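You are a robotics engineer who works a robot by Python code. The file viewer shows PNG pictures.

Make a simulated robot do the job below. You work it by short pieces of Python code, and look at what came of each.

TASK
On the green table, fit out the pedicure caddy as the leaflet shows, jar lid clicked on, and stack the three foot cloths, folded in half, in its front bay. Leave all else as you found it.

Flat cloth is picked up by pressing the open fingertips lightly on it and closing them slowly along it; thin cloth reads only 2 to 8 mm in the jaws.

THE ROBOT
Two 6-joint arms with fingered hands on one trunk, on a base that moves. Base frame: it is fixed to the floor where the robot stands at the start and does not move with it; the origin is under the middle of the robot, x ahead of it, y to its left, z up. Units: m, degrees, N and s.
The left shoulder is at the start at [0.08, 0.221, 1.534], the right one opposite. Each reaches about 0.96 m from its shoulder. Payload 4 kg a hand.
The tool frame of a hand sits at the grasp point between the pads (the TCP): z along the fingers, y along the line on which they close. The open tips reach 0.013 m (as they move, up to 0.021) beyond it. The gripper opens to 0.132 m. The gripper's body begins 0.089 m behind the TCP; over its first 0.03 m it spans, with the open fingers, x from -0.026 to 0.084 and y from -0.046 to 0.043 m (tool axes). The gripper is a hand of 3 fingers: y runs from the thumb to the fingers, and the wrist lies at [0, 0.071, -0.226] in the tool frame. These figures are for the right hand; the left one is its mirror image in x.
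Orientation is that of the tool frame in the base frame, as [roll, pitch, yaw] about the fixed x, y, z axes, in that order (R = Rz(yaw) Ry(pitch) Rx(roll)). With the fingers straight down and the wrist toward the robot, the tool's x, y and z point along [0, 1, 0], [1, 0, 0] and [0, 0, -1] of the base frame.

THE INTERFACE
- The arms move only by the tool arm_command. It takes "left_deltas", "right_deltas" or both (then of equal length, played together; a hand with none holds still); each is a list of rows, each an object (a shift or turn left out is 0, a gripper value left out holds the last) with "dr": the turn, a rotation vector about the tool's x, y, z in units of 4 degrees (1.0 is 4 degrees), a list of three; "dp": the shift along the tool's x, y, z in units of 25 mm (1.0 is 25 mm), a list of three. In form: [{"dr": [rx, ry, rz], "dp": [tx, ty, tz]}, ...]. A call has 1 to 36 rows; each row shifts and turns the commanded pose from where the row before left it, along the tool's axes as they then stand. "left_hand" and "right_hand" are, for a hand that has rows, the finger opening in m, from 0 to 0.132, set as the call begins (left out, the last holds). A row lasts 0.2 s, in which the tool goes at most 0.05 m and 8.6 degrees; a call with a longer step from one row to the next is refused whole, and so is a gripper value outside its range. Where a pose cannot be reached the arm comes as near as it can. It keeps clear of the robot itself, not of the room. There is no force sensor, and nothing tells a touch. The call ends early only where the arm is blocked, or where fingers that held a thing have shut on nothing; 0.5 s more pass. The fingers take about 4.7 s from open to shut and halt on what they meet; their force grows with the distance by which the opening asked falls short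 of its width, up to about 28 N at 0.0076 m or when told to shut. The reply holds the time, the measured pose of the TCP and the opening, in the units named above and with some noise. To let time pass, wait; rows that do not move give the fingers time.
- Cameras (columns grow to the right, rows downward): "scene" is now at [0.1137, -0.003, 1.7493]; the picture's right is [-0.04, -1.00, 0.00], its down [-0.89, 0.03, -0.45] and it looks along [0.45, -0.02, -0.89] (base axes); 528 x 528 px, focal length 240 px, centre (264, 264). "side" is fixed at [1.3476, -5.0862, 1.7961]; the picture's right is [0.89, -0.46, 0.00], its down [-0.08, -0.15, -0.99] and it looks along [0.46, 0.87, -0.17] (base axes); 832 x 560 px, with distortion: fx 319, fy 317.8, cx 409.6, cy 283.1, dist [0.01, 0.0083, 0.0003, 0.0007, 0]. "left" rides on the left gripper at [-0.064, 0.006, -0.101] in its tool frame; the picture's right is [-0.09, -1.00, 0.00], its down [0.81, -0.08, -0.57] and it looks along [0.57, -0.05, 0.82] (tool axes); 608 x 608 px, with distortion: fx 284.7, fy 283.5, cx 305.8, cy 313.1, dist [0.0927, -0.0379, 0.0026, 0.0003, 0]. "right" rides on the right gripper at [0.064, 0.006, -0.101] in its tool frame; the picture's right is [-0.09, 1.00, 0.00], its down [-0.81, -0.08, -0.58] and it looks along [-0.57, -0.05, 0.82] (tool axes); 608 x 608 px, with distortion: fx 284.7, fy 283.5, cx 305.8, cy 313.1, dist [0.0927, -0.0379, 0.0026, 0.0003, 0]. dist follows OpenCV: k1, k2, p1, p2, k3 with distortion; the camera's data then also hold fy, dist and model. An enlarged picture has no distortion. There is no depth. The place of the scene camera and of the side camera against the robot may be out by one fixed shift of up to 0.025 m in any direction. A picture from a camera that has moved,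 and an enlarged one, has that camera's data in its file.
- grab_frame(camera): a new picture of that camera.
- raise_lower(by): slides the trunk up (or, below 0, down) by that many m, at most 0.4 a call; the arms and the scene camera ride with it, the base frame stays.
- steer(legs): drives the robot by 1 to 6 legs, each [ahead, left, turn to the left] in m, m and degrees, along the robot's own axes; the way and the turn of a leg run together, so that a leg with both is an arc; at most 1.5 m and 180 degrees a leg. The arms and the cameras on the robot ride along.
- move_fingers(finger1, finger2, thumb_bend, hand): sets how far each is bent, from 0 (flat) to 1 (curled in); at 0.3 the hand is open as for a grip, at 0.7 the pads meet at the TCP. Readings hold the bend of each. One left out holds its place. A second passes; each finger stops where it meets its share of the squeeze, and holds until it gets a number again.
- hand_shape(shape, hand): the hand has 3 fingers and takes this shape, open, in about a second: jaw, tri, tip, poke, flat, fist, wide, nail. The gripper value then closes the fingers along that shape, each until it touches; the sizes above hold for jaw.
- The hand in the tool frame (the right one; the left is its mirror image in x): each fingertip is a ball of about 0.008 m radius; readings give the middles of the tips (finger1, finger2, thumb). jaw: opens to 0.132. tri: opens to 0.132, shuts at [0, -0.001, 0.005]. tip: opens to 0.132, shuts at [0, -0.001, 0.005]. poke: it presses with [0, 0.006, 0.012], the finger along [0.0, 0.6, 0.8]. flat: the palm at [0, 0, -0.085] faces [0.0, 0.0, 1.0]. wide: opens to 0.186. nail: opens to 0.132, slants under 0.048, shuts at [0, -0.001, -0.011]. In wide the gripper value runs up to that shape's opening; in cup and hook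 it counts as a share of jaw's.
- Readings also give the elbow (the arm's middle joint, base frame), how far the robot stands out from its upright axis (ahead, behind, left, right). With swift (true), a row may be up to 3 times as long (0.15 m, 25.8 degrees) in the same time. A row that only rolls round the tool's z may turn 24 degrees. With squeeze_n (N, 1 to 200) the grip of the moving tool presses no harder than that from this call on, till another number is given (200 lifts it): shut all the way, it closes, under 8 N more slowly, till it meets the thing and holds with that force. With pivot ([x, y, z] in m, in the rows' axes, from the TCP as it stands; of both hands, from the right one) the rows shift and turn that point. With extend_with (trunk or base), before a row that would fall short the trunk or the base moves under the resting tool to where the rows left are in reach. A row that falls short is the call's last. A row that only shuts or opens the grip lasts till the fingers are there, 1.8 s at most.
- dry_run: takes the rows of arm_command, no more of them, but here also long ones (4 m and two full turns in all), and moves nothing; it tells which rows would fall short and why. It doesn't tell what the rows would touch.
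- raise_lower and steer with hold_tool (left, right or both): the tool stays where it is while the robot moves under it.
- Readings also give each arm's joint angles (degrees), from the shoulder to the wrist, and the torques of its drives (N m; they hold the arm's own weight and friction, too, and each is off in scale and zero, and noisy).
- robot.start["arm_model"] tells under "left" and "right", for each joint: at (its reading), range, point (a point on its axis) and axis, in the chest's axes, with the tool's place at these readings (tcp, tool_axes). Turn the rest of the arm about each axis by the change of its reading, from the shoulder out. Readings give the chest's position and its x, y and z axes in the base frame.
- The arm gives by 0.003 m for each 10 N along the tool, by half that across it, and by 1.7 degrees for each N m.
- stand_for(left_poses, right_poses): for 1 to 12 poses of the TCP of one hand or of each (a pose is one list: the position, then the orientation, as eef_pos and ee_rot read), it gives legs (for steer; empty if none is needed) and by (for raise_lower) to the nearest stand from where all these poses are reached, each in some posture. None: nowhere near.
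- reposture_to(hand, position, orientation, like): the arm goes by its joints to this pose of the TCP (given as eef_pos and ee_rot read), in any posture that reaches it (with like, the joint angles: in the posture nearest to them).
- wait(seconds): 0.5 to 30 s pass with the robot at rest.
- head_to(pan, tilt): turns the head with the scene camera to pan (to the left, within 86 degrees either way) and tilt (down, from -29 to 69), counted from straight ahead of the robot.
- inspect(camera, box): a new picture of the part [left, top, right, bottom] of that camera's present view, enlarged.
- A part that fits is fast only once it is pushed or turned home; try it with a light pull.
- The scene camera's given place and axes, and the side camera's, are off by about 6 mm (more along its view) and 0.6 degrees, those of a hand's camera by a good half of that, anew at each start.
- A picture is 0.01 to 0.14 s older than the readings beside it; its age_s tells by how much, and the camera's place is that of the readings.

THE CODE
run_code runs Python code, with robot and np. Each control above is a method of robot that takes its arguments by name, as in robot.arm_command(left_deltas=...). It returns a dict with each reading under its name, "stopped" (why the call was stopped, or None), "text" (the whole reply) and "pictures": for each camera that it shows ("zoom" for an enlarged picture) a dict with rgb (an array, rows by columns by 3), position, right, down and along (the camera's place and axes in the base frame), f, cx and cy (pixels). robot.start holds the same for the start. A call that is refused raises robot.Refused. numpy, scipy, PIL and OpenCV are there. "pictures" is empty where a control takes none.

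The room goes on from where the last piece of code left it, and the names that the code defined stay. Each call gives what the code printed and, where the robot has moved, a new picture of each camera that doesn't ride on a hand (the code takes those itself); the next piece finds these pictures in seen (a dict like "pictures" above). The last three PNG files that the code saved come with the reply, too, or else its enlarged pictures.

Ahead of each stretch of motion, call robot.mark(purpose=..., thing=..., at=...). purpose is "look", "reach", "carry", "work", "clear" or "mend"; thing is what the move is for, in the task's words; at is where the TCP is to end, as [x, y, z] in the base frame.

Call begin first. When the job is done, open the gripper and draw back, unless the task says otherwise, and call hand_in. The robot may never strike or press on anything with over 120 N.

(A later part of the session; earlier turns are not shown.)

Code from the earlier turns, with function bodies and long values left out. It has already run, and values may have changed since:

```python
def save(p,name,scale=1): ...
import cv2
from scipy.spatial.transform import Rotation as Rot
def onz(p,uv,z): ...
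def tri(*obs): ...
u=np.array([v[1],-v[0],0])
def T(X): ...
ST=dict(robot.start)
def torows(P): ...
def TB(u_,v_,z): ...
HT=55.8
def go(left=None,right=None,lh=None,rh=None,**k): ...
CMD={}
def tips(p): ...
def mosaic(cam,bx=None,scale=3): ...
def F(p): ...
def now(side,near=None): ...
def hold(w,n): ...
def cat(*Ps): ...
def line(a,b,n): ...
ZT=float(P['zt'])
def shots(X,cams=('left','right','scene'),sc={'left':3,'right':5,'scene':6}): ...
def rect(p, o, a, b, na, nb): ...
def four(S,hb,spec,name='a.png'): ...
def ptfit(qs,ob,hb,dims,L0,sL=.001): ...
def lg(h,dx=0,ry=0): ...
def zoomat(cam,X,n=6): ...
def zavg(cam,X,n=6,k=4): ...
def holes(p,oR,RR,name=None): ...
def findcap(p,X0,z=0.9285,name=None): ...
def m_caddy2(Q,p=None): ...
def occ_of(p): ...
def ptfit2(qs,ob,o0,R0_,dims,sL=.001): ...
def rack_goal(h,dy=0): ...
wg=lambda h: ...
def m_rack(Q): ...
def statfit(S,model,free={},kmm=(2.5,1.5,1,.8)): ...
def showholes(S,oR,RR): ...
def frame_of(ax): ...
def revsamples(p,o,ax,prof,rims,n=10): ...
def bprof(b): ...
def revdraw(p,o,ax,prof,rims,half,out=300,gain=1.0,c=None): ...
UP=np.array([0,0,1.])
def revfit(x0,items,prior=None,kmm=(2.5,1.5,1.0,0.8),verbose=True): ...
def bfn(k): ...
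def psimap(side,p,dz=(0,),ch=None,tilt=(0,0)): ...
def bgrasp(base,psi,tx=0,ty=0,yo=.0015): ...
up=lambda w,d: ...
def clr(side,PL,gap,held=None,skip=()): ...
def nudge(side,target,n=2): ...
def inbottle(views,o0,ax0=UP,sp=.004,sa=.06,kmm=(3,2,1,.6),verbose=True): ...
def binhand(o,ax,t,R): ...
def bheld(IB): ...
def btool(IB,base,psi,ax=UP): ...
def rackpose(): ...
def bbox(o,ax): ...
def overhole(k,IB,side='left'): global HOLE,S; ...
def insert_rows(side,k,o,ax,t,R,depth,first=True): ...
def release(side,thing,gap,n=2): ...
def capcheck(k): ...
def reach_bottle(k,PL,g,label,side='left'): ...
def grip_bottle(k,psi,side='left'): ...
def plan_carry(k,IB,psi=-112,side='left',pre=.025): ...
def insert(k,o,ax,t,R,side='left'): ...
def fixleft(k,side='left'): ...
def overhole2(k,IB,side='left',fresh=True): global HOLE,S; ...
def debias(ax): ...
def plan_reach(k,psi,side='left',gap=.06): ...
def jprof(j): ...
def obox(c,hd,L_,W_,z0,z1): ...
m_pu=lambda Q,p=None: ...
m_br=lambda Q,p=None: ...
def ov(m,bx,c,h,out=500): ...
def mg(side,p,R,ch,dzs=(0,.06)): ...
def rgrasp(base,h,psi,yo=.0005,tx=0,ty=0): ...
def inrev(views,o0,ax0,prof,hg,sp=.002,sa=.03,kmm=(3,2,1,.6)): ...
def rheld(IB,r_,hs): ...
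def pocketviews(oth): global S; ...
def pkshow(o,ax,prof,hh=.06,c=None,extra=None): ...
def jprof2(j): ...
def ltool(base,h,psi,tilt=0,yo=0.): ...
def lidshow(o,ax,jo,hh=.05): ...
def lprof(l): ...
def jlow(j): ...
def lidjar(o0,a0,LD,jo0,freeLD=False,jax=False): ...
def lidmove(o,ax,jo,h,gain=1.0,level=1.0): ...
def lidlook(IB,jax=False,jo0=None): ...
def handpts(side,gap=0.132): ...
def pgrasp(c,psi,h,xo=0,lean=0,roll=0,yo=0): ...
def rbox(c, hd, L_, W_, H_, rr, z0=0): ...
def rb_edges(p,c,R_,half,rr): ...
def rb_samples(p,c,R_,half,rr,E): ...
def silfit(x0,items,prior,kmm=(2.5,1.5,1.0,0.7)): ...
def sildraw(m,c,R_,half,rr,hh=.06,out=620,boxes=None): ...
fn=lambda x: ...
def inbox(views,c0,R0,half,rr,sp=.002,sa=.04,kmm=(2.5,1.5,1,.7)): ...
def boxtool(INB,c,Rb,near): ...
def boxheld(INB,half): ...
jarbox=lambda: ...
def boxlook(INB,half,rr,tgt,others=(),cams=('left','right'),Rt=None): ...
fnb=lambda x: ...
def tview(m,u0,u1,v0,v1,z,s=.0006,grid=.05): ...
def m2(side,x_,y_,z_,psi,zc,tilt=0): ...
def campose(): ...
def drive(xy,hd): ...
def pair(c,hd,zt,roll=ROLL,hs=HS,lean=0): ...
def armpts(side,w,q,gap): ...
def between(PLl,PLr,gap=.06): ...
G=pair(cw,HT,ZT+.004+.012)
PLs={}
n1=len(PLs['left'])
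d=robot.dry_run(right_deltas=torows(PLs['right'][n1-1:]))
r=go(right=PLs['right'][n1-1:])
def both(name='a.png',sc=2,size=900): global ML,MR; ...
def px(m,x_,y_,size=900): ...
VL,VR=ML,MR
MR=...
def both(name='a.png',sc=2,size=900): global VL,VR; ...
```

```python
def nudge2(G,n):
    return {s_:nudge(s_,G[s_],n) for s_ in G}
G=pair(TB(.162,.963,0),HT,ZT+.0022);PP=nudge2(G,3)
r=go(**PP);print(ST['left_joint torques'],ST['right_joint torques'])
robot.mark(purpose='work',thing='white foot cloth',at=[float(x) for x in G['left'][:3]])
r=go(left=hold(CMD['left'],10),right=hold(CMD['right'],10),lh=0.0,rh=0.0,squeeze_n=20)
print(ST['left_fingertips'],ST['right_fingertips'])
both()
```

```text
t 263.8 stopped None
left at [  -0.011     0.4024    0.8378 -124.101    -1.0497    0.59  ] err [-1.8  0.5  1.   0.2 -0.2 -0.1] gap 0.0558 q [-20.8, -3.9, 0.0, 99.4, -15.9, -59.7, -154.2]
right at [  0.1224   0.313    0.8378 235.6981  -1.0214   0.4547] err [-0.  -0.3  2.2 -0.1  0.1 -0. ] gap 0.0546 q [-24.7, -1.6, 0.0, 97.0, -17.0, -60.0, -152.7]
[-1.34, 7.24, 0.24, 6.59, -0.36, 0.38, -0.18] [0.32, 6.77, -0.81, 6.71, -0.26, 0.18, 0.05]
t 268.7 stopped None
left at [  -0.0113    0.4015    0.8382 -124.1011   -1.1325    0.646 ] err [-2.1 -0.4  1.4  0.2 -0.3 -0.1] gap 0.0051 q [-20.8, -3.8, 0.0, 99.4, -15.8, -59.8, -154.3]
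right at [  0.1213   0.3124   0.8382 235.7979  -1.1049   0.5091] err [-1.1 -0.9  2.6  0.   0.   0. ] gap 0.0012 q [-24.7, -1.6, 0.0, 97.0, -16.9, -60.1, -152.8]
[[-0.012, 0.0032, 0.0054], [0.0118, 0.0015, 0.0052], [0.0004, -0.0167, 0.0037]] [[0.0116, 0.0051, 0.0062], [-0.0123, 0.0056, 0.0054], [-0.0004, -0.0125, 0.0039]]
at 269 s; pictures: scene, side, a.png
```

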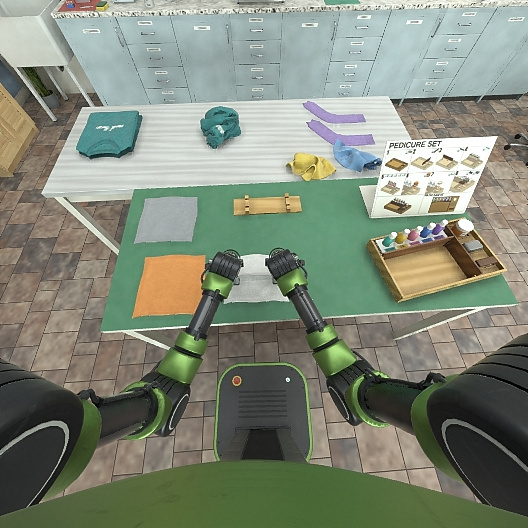

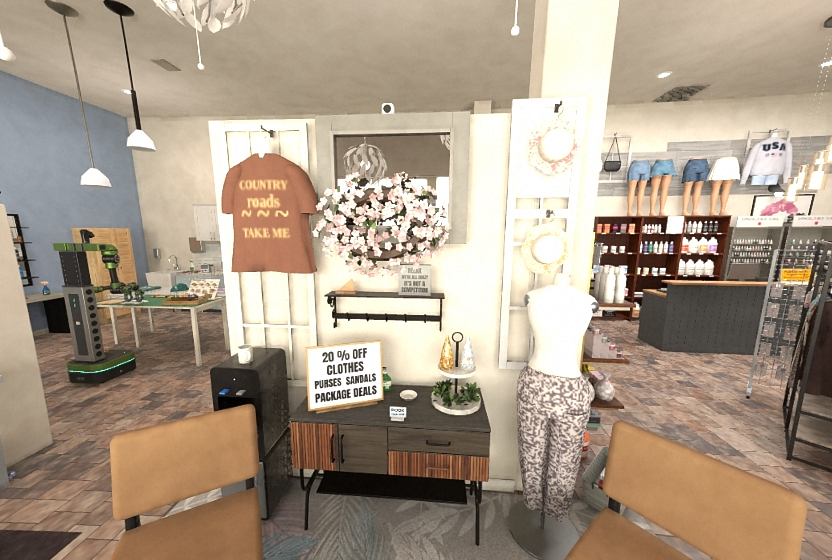

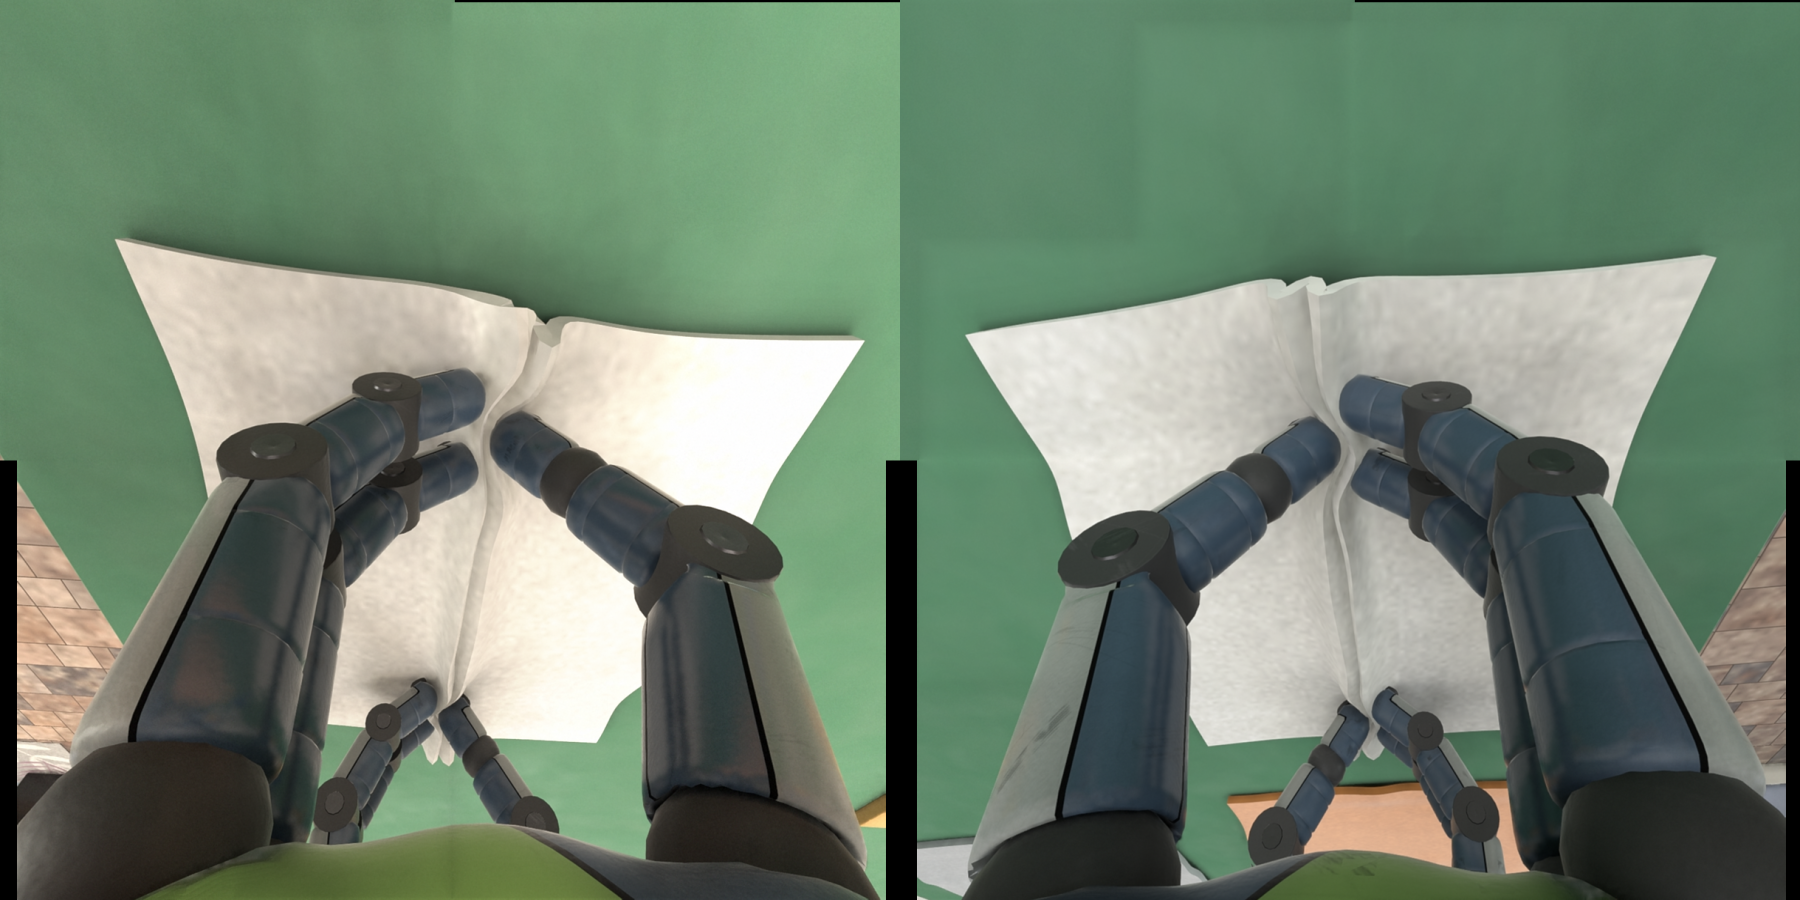

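```python
zs=[robot.inspect(camera='left',box=[270,170,420,320])['pictures']['zoom']['rgb'],robot.inspect(camera='right',box=[200,160,350,310])['pictures']['zoom']['rgb'],robot.inspect(camera='left',box=[240,430,360,550])['pictures']['zoom']['rgb'],robot.inspect(camera='right',box=[255,430,375,550])['pictures']['zoom']['rgb']]
zs=[cv2.resize(z_,(700,700)) for z_ in zs]
save(np.vstack([np.hstack(zs[:2]),np.hstack(zs[2:])]),'a.png')
for m,pts in((VL,[(115,239),(864,340)]),(VR,[(66,335),(816,257)])):
    print([T(onz(F(m),px(m,*p_),ZT+.004)).round(4).tolist() for p_ in pts],'tips',[np.r_[T(x_),x_[2]-ZT].round(4).tolist() for x_ in tips(m)])
```

```text
[[0.0715, 1.0828], [0.2634, 1.0783]] tips [[0.1579, 1.0547, 0.0106], [0.1596, 1.0309, 0.0108], [0.1779, 1.0423, 0.0119]]
[[0.2587, 0.8436], [0.0672, 0.8435]] tips [[0.156, 0.872, 0.0101], [0.1556, 0.8959, 0.0109], [0.1737, 0.8839, 0.012]]
at 269 s; pictures: a.png
```

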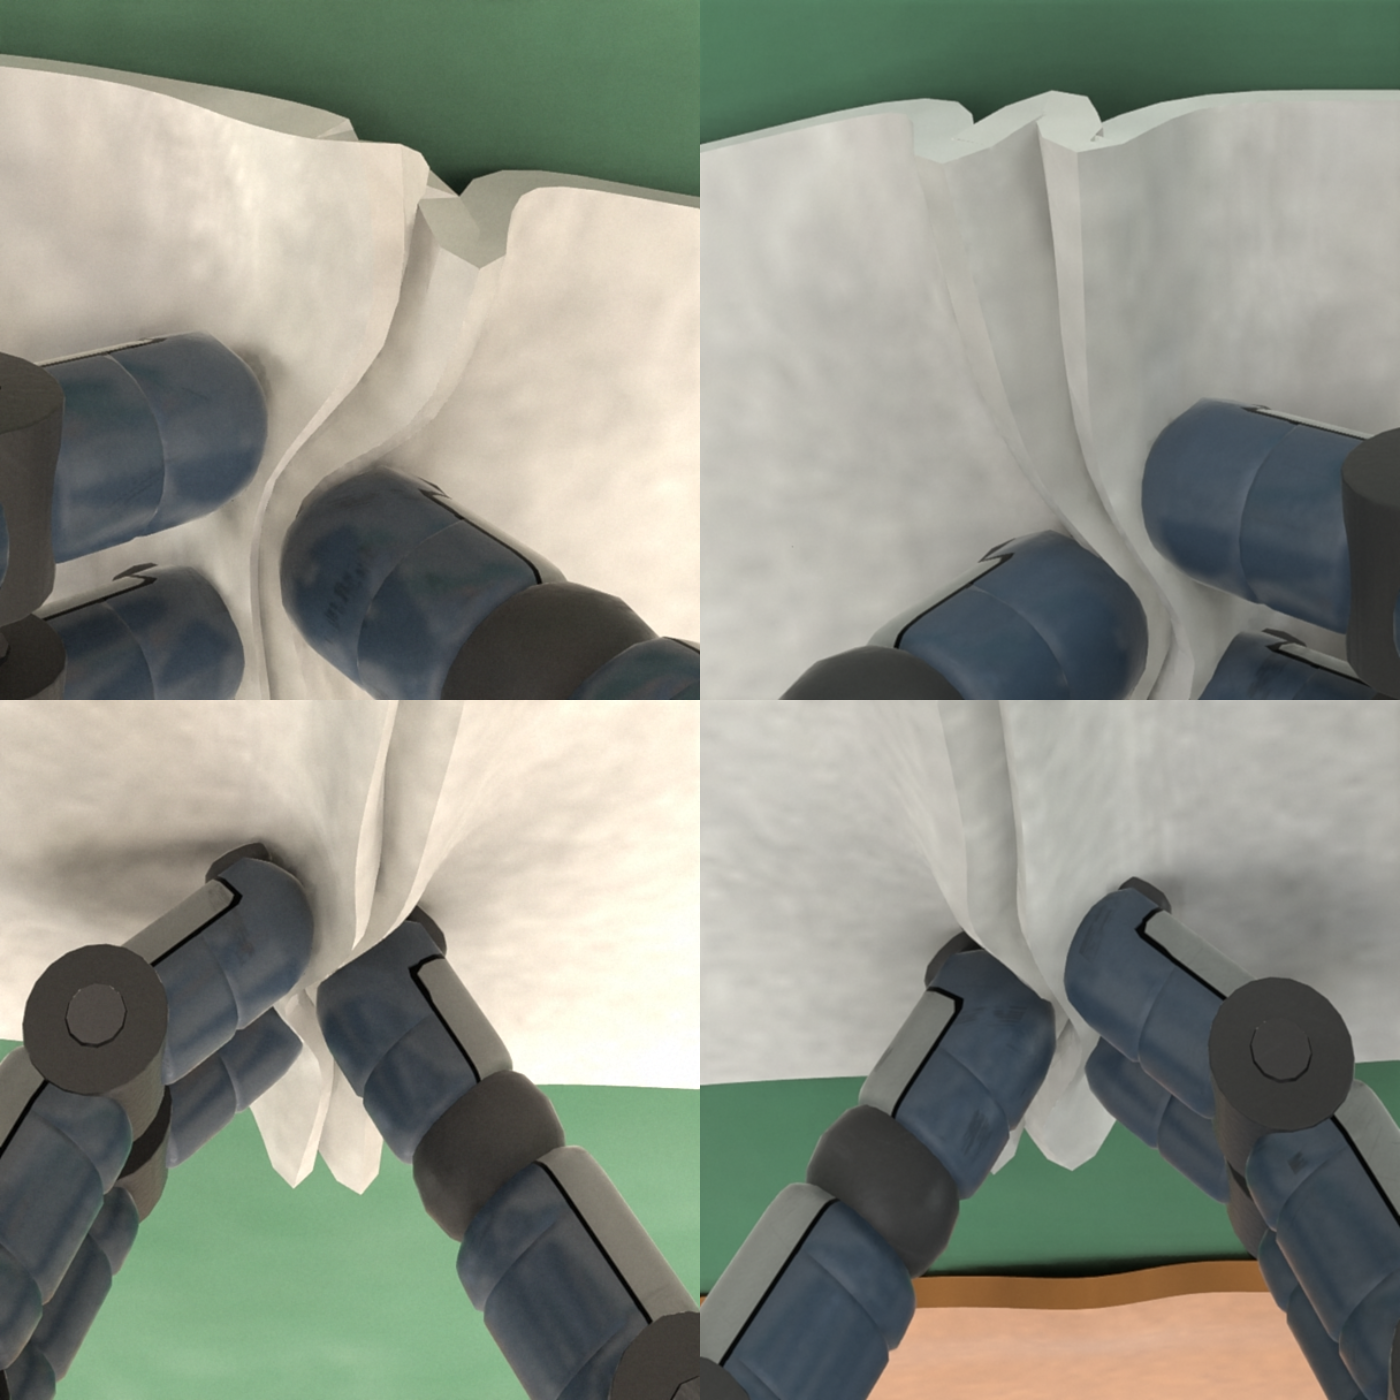

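```python
robot.mark(purpose='mend',thing='white foot cloth',at=[float(x) for x in CMD['left'][:3]+[0,0,.009]])
r=go(left=cat(line(CMD['left'],up(CMD['left'],.003),1),hold(up(CMD['left'],.003),2),line(up(CMD['left'],.003),up(CMD['left'],.009),3)),right=cat(line(CMD['right'],up(CMD['right'],.003),1),hold(up(CMD['right'],.003),2),line(up(CMD['right'],.003),up(CMD['right'],.009),3)),lh=.042,rh=.042)
both()
```

```text
t 270.3 stopped None
left at [  -0.0113    0.4021    0.8455 -124.1011   -1.1325    0.646 ] err [-2.1  0.2 -0.3  0.2 -0.3 -0.1] gap 0.042 q [-20.8, -3.9, 0.0, 100.7, -15.6, -61.0, -154.7]
right at [  0.1222   0.3127   0.8462 235.7979  -1.1049   0.5091] err [-0.2 -0.6  1.6  0.   0.   0. ] gap 0.0432 q [-24.7, -1.6, 0.0, 98.4, -16.8, -61.4, -153.2]
at 270 s; pictures: scene, side, a.png
```

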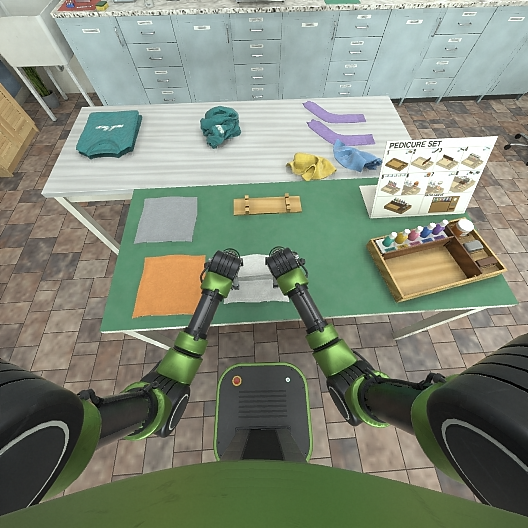

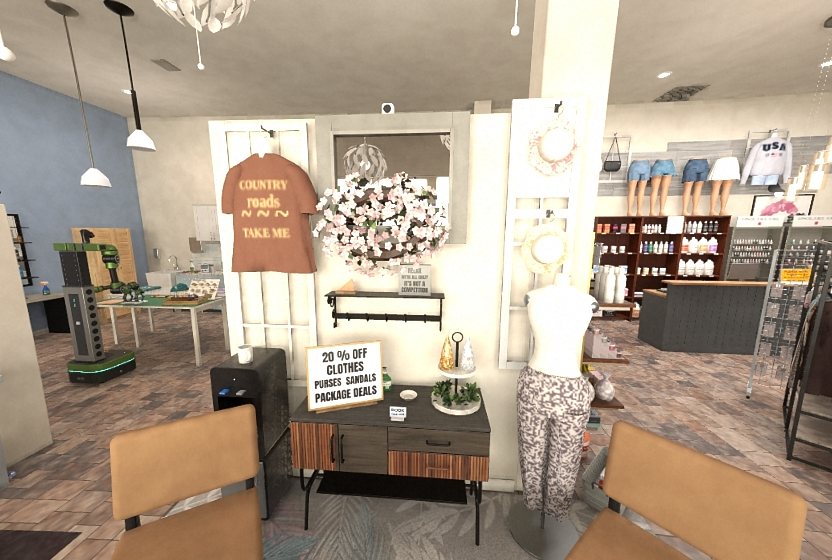

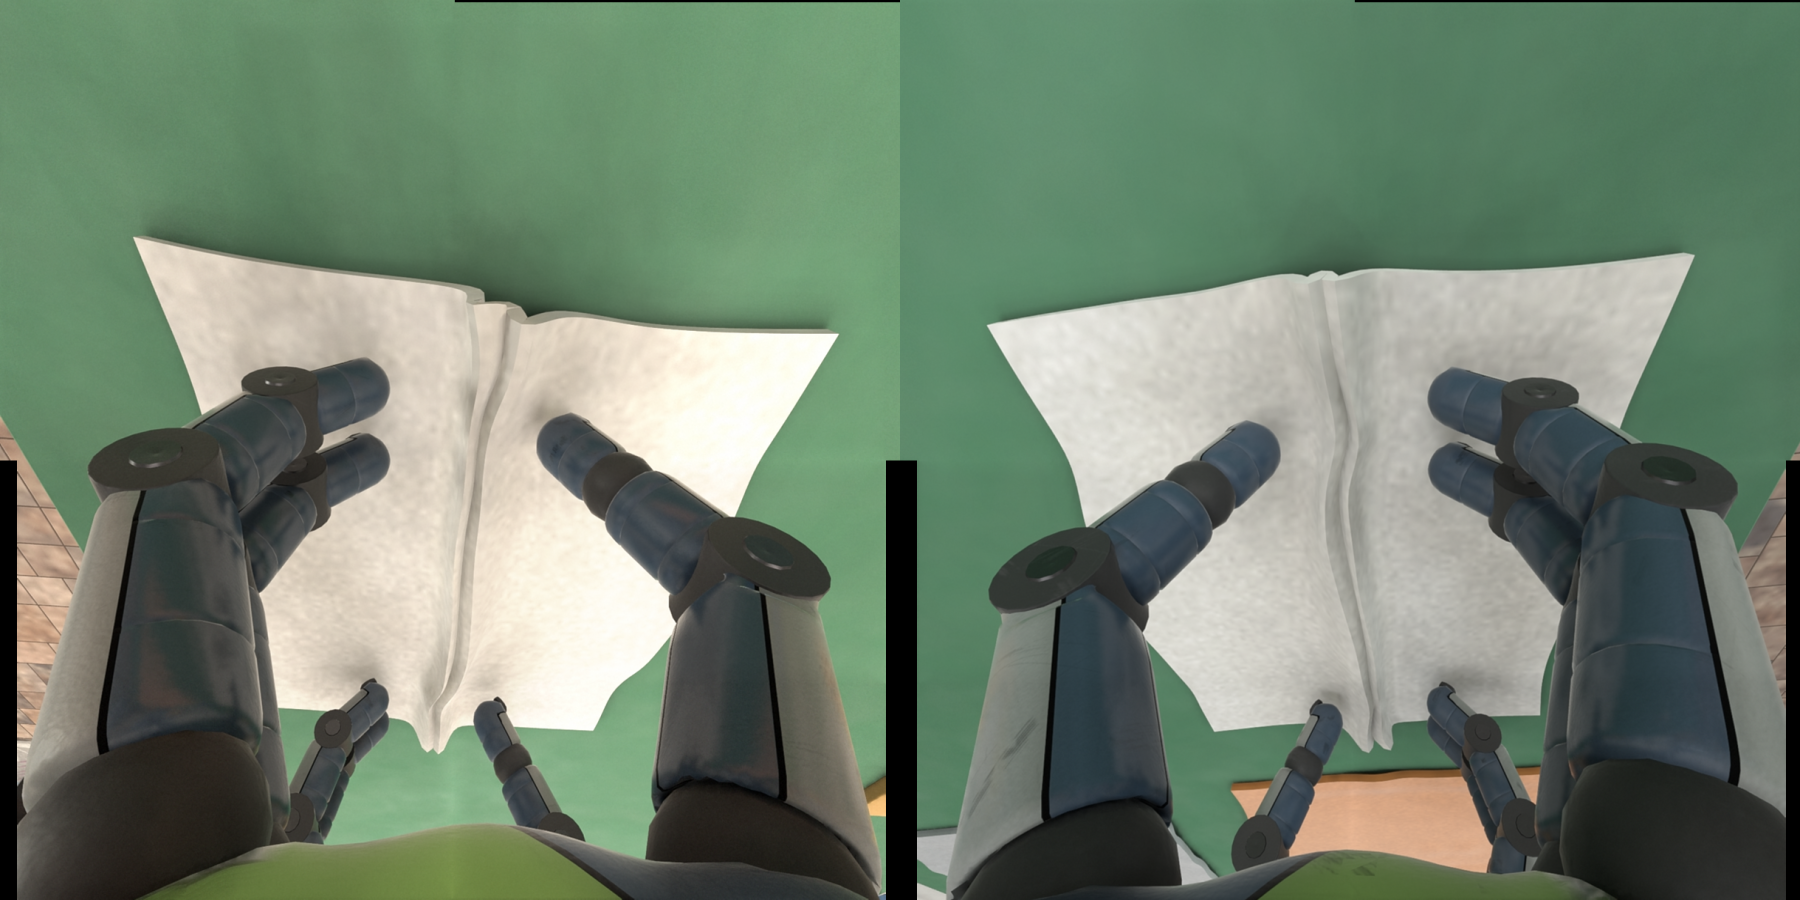

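```python
PP={s_:line(CMD[s_],up(CMD[s_],-.0088),2) for s_ in('left','right')}
r=go(**PP)
r=go(left=hold(CMD['left'],9),right=hold(CMD['right'],9),lh=.094,rh=.094)
both()
```

```text
t 271.5 stopped None
left at [  -0.0113    0.4022    0.8377 -124.101    -0.9669    0.5339] err [-2.1  0.3  0.7  0.2 -0.1 -0.2] gap 0.042 q [-20.8, -3.9, 0.0, 99.4, -15.9, -59.6, -154.2]
right at [  0.122    0.3129   0.8379 235.7979  -1.1049   0.5091] err [-0.4 -0.4  2.1  0.   0.   0. ] gap 0.0432 q [-24.7, -1.6, 0.0, 97.0, -17.0, -60.0, -152.7]
t 274.0 stopped None
left at [  -0.0114    0.4022    0.8372 -124.101    -0.9669    0.5339] err [-2.2  0.3  0.2  0.2 -0.1 -0.2] gap 0.0651 q [-20.8, -4.0, 0.0, 99.4, -15.9, -59.6, -154.2]
right at [  0.122    0.3129   0.8377 235.7979  -1.1049   0.5091] err [-0.4 -0.4  1.9  0.   0.   0. ] gap 0.0462 q [-24.7, -1.6, 0.0, 97.0, -17.0, -60.0, -152.7]
at 274 s; pictures: scene, side, a.png
```

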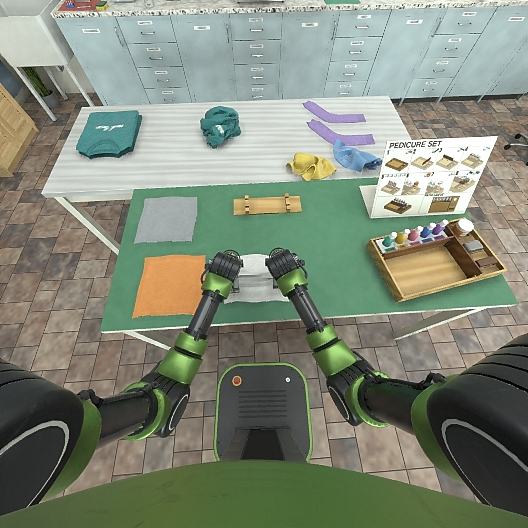

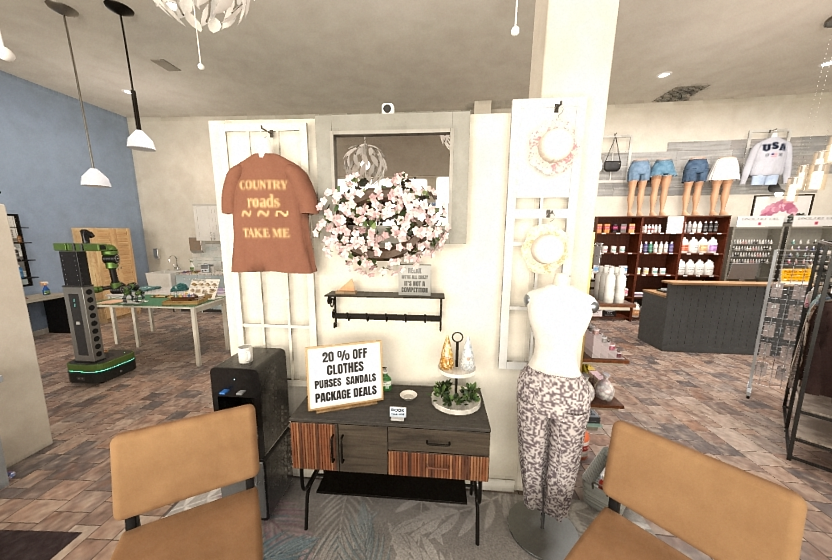

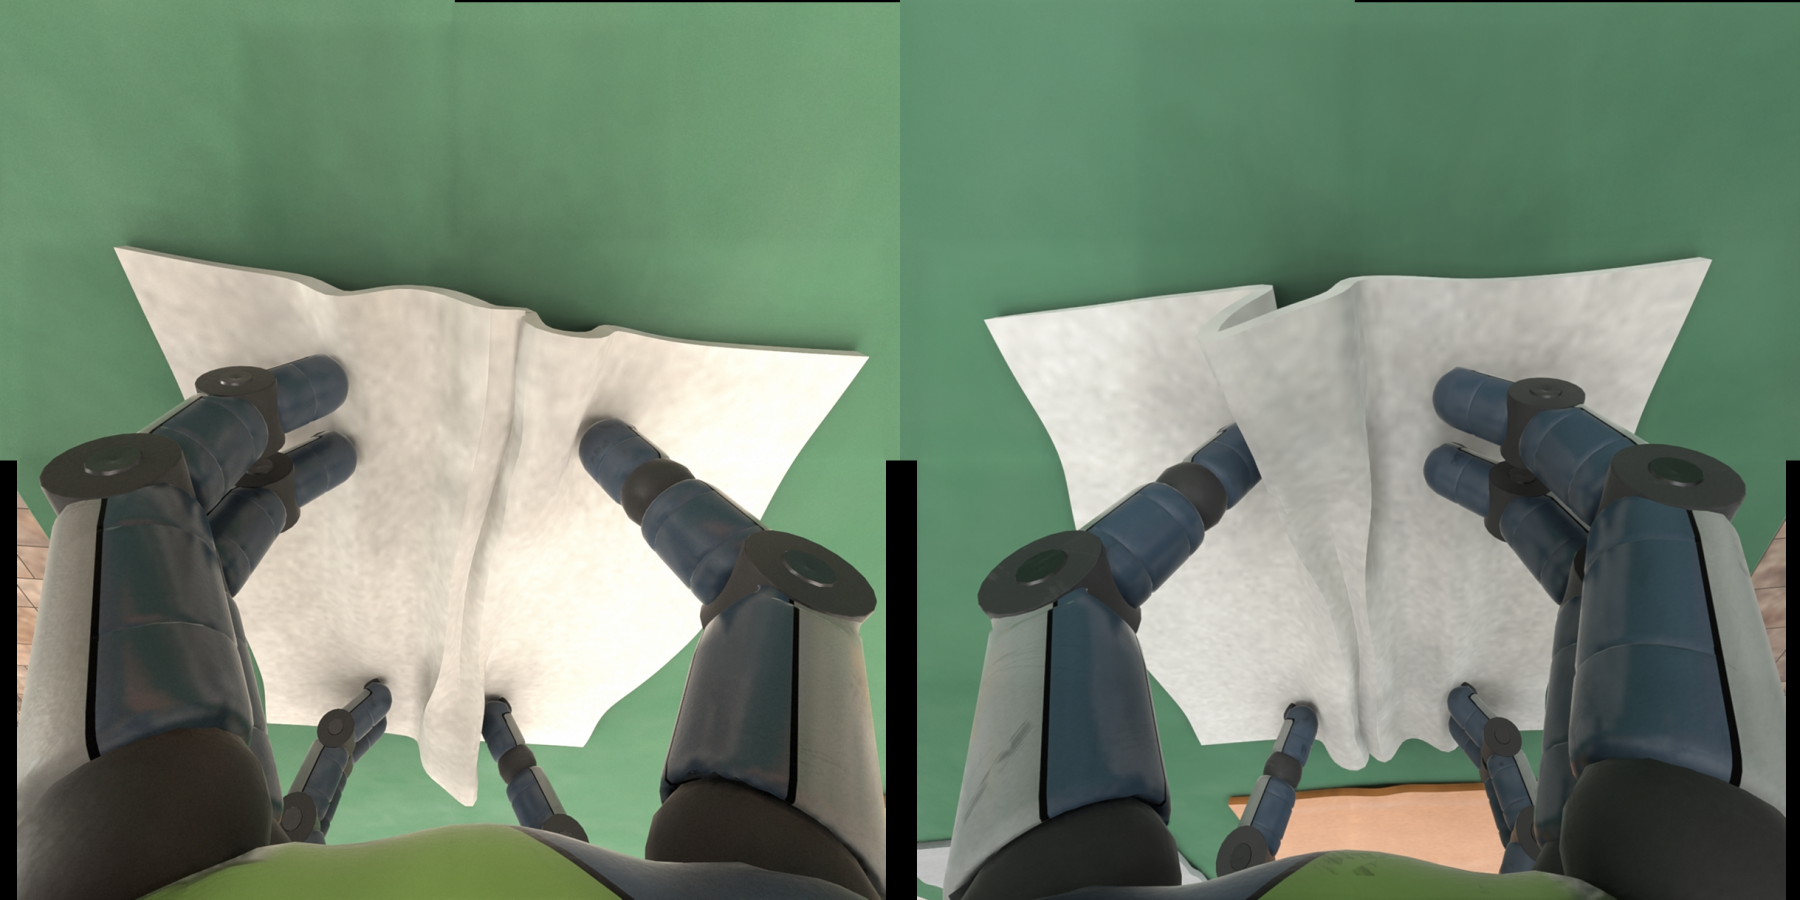

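```python
print(ST['left_fingertips'],ST['right_fingertips'])
zs=[robot.inspect(camera='left',box=[200,150,460,410])['pictures']['zoom']['rgb'],robot.inspect(camera='right',box=[150,150,410,410])['pictures']['zoom']['rgb'],robot.inspect(camera='left',box=[220,380,400,560])['pictures']['zoom']['rgb'],robot.inspect(camera='right',box=[230,370,410,550])['pictures']['zoom']['rgb']]
zs=[cv2.resize(z_,(700,700)) for z_ in zs]
im=np.vstack([np.hstack(zs[:2]),np.hstack(zs[2:])]);im=(255*(im/255.)**2.2).astype(np.uint8);save(im,'a.png')
zz=robot.inspect(camera='scene',box=[214,232,302,320])['pictures']['zoom']['rgb'];save(cv2.resize((255*(zz/255.)**2.2).astype(np.uint8),(900,900),interpolation=cv2.INTER_CUBIC),'b.png')
for m,pts in((VL,[(114,247),(869,357)]),(VR,[(84,320),(811,260)])):
    print([T(onz(F(m),px(m,*p_),ZT+.004)).round(4).tolist() for p_ in pts],'tips',[np.r_[T(x_),x_[2]-ZT].round(4).tolist() for x_ in tips(m)])
X,e_=tri((F(VL),px(VL,472,806)),(F(VR),px(VR,305,335)));print('right crest',T(X),X[2]-ZT,e_)
X,e_=tri((F(VR),px(VR,455,770)),(F(VL),px(VL,570,338)));print('left crest?',T(X),X[2]-ZT,e_)
```

```text
[[-0.012, 0.0411, 0.0042], [0.0122, 0.0395, 0.005], [-0.0002, -0.0427, 0.0039]] [[0.0115, 0.0302, 0.0048], [-0.0119, 0.0279, 0.0055], [-0.0002, -0.0329, 0.0037]]
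[[0.0721, 1.0819], [0.2675, 1.075]] tips [[0.1206, 1.0553, 0.0116], [0.1222, 1.0311, 0.0108], [0.2044, 1.0436, 0.0101]]
[[0.2523, 0.84], [0.0694, 0.8436]] tips [[0.1317, 0.8718, 0.0115], [0.134, 0.8952, 0.0107], [0.1948, 0.8834, 0.0112]]
right crest [0.187 0.841] 0.03514417132682768 [0.0008928181652234416, 0.0008928181652234457]
left crest? [0.1804 1.0767] 0.020615649031955896 [0.0017684273071003204, 0.0017684273071001538]
at 274 s; pictures: a.png, b.png
```

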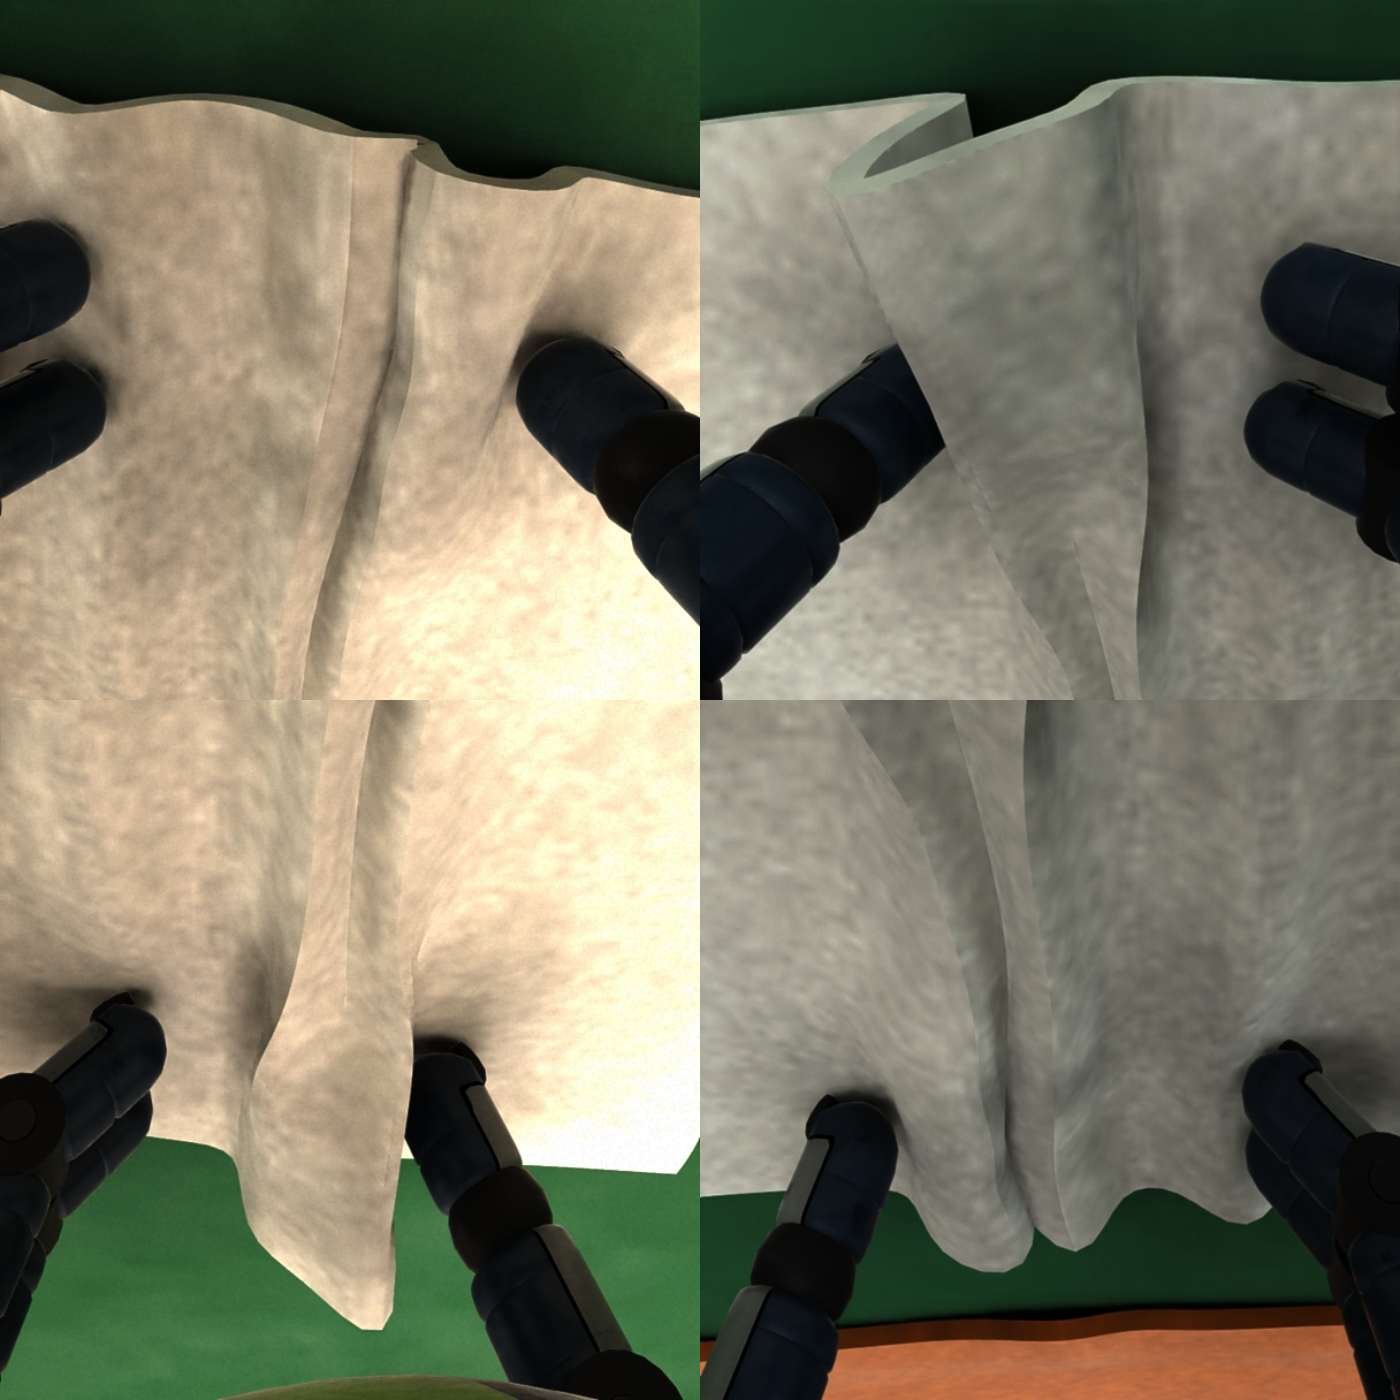

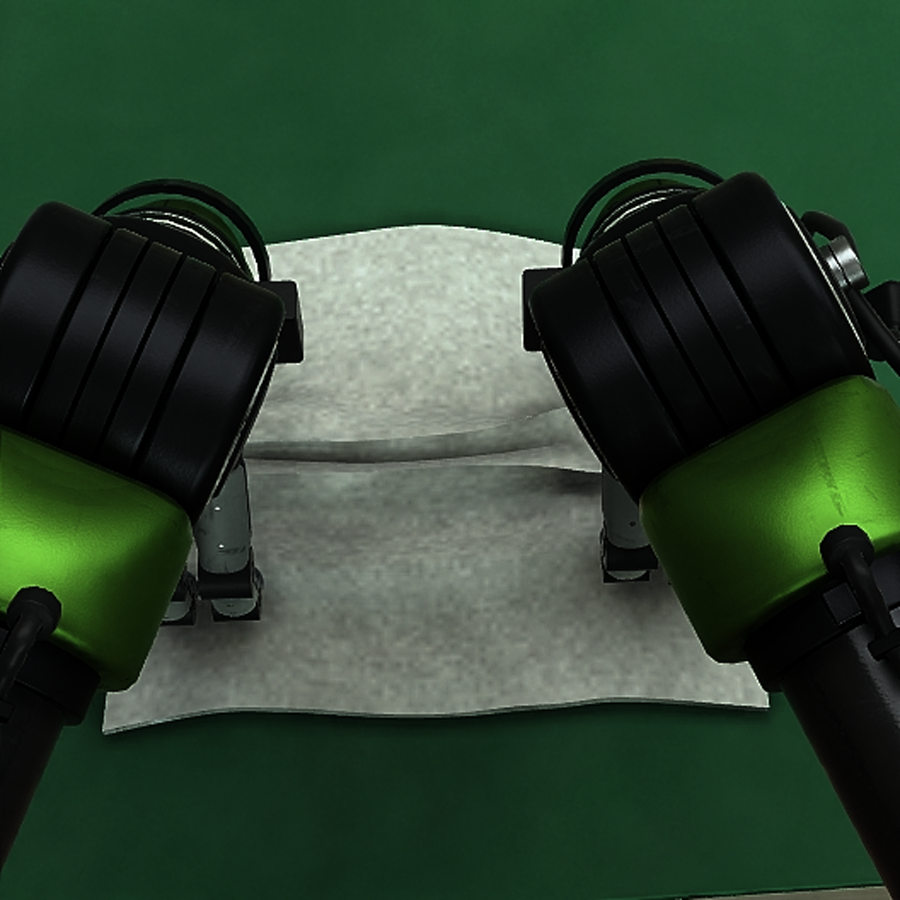

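```python
def profile(cam,vv,u0=.06,u1=.28,h=.06,s=.00014,g_=2.0):
    m=shots([TB(a,vv,ZT+b) for a in(u0,u1) for b in(0,h)],(cam,),{cam:6})[cam];m['tag']='x'
    im=rect(F(m),TB(u0,vv,ZT+h),u*s,-UP*s,int((u1-u0)/s),int((h+.01)/s));im=(255*(im/255.)**g_).astype(np.uint8).copy()
    for a in np.arange(np.ceil(u0*100)/100,u1,.01):
        x_=int(round((a-u0)/s));cv2.line(im,(x_,0),(x_,im.shape[0]),(255,0,0),1);cv2.putText(im,'%.2f'%a,(x_+2,12),0,.45,(255,255,0),1)
    for b in np.arange(0,h,.01): y_=int(round((h-b)/s));cv2.line(im,(0,y_),(im.shape[1],y_),(255,0,0),1)
    return im
save(np.vstack([profile('left',.842),profile('right',1.078)]),'a.png')
save(np.hstack([(255*(tview(m,.05,.29,.82,1.1,ZT+.004,.0003,.02)/255.)**2).astype(np.uint8) for m in(VL,VR)]),'b.png')
```

```text
at 274 s; pictures: a.png, b.png
```

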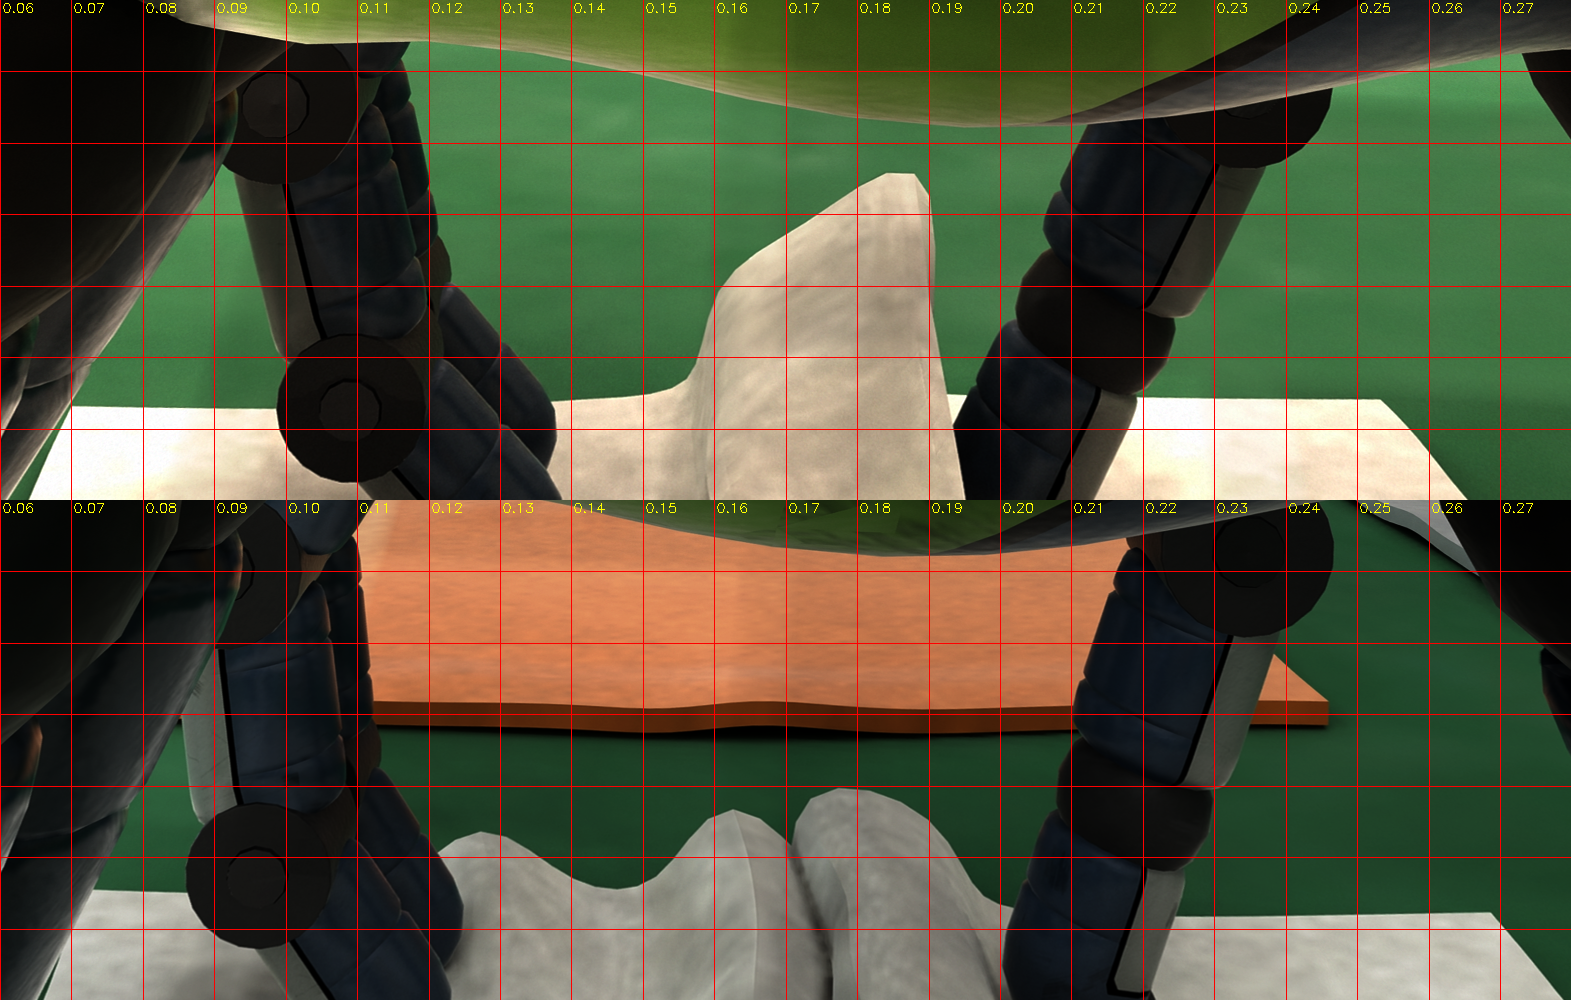

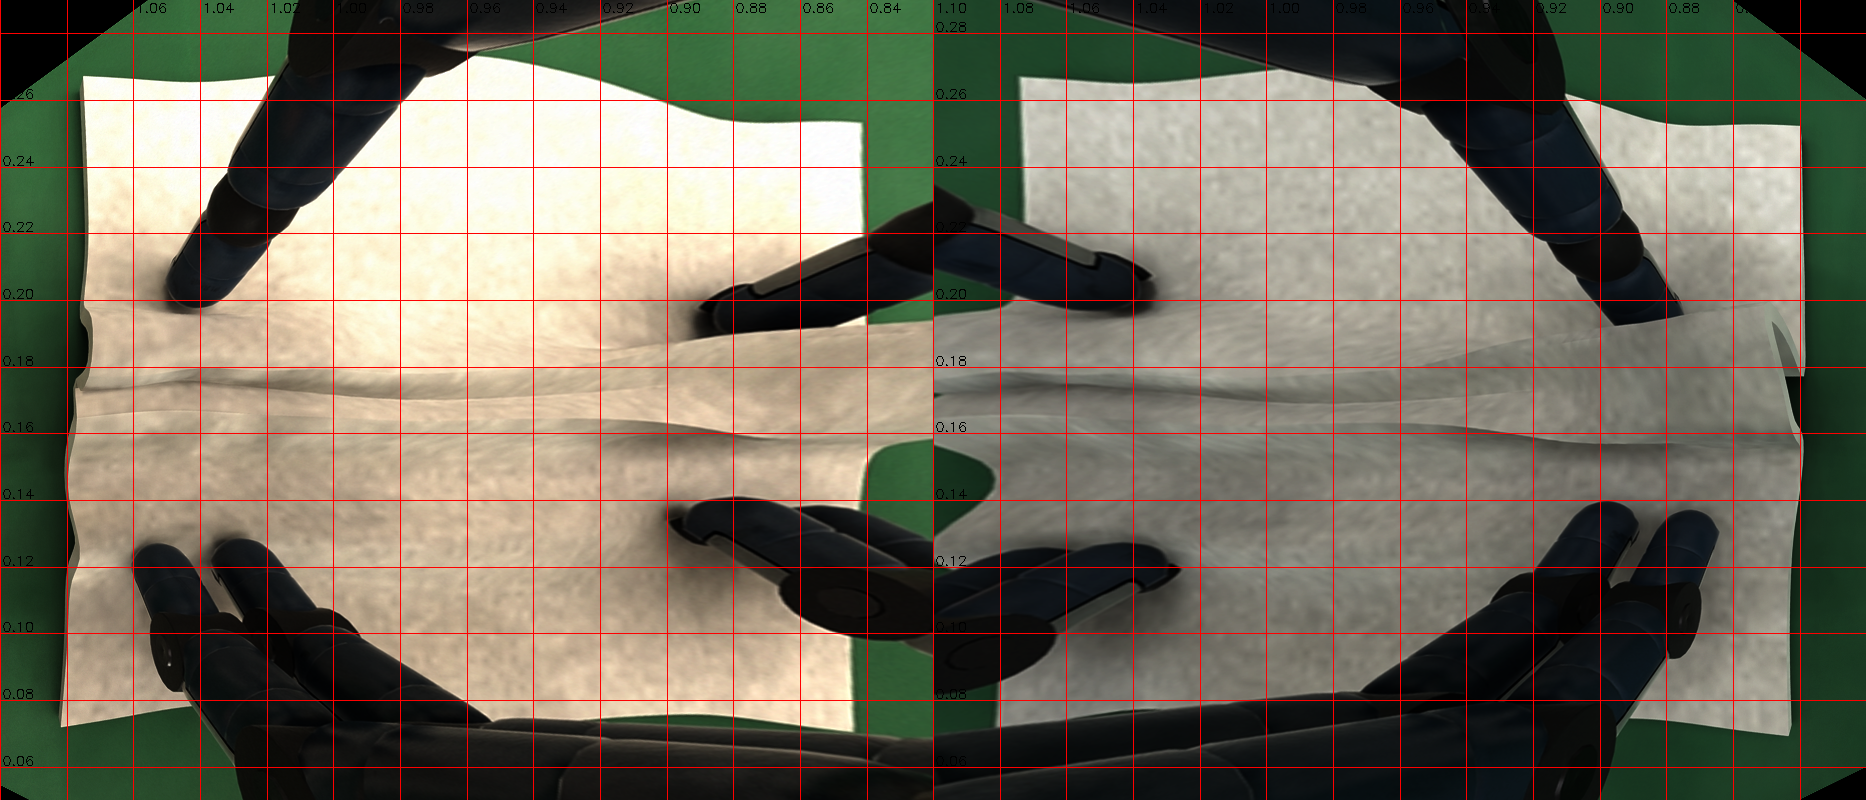

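```python
import inspect as _ins
print(CMD)
both('cur.png')
```

```text
{'left': array([  -0.0092,    0.4019,    0.837 , -124.2712,   -0.8255,    0.7061]), 'right': array([  0.1224,   0.3133,   0.8358, 235.7838,  -1.1129,   0.4686])}
at 274 s; pictures: cur.png
```

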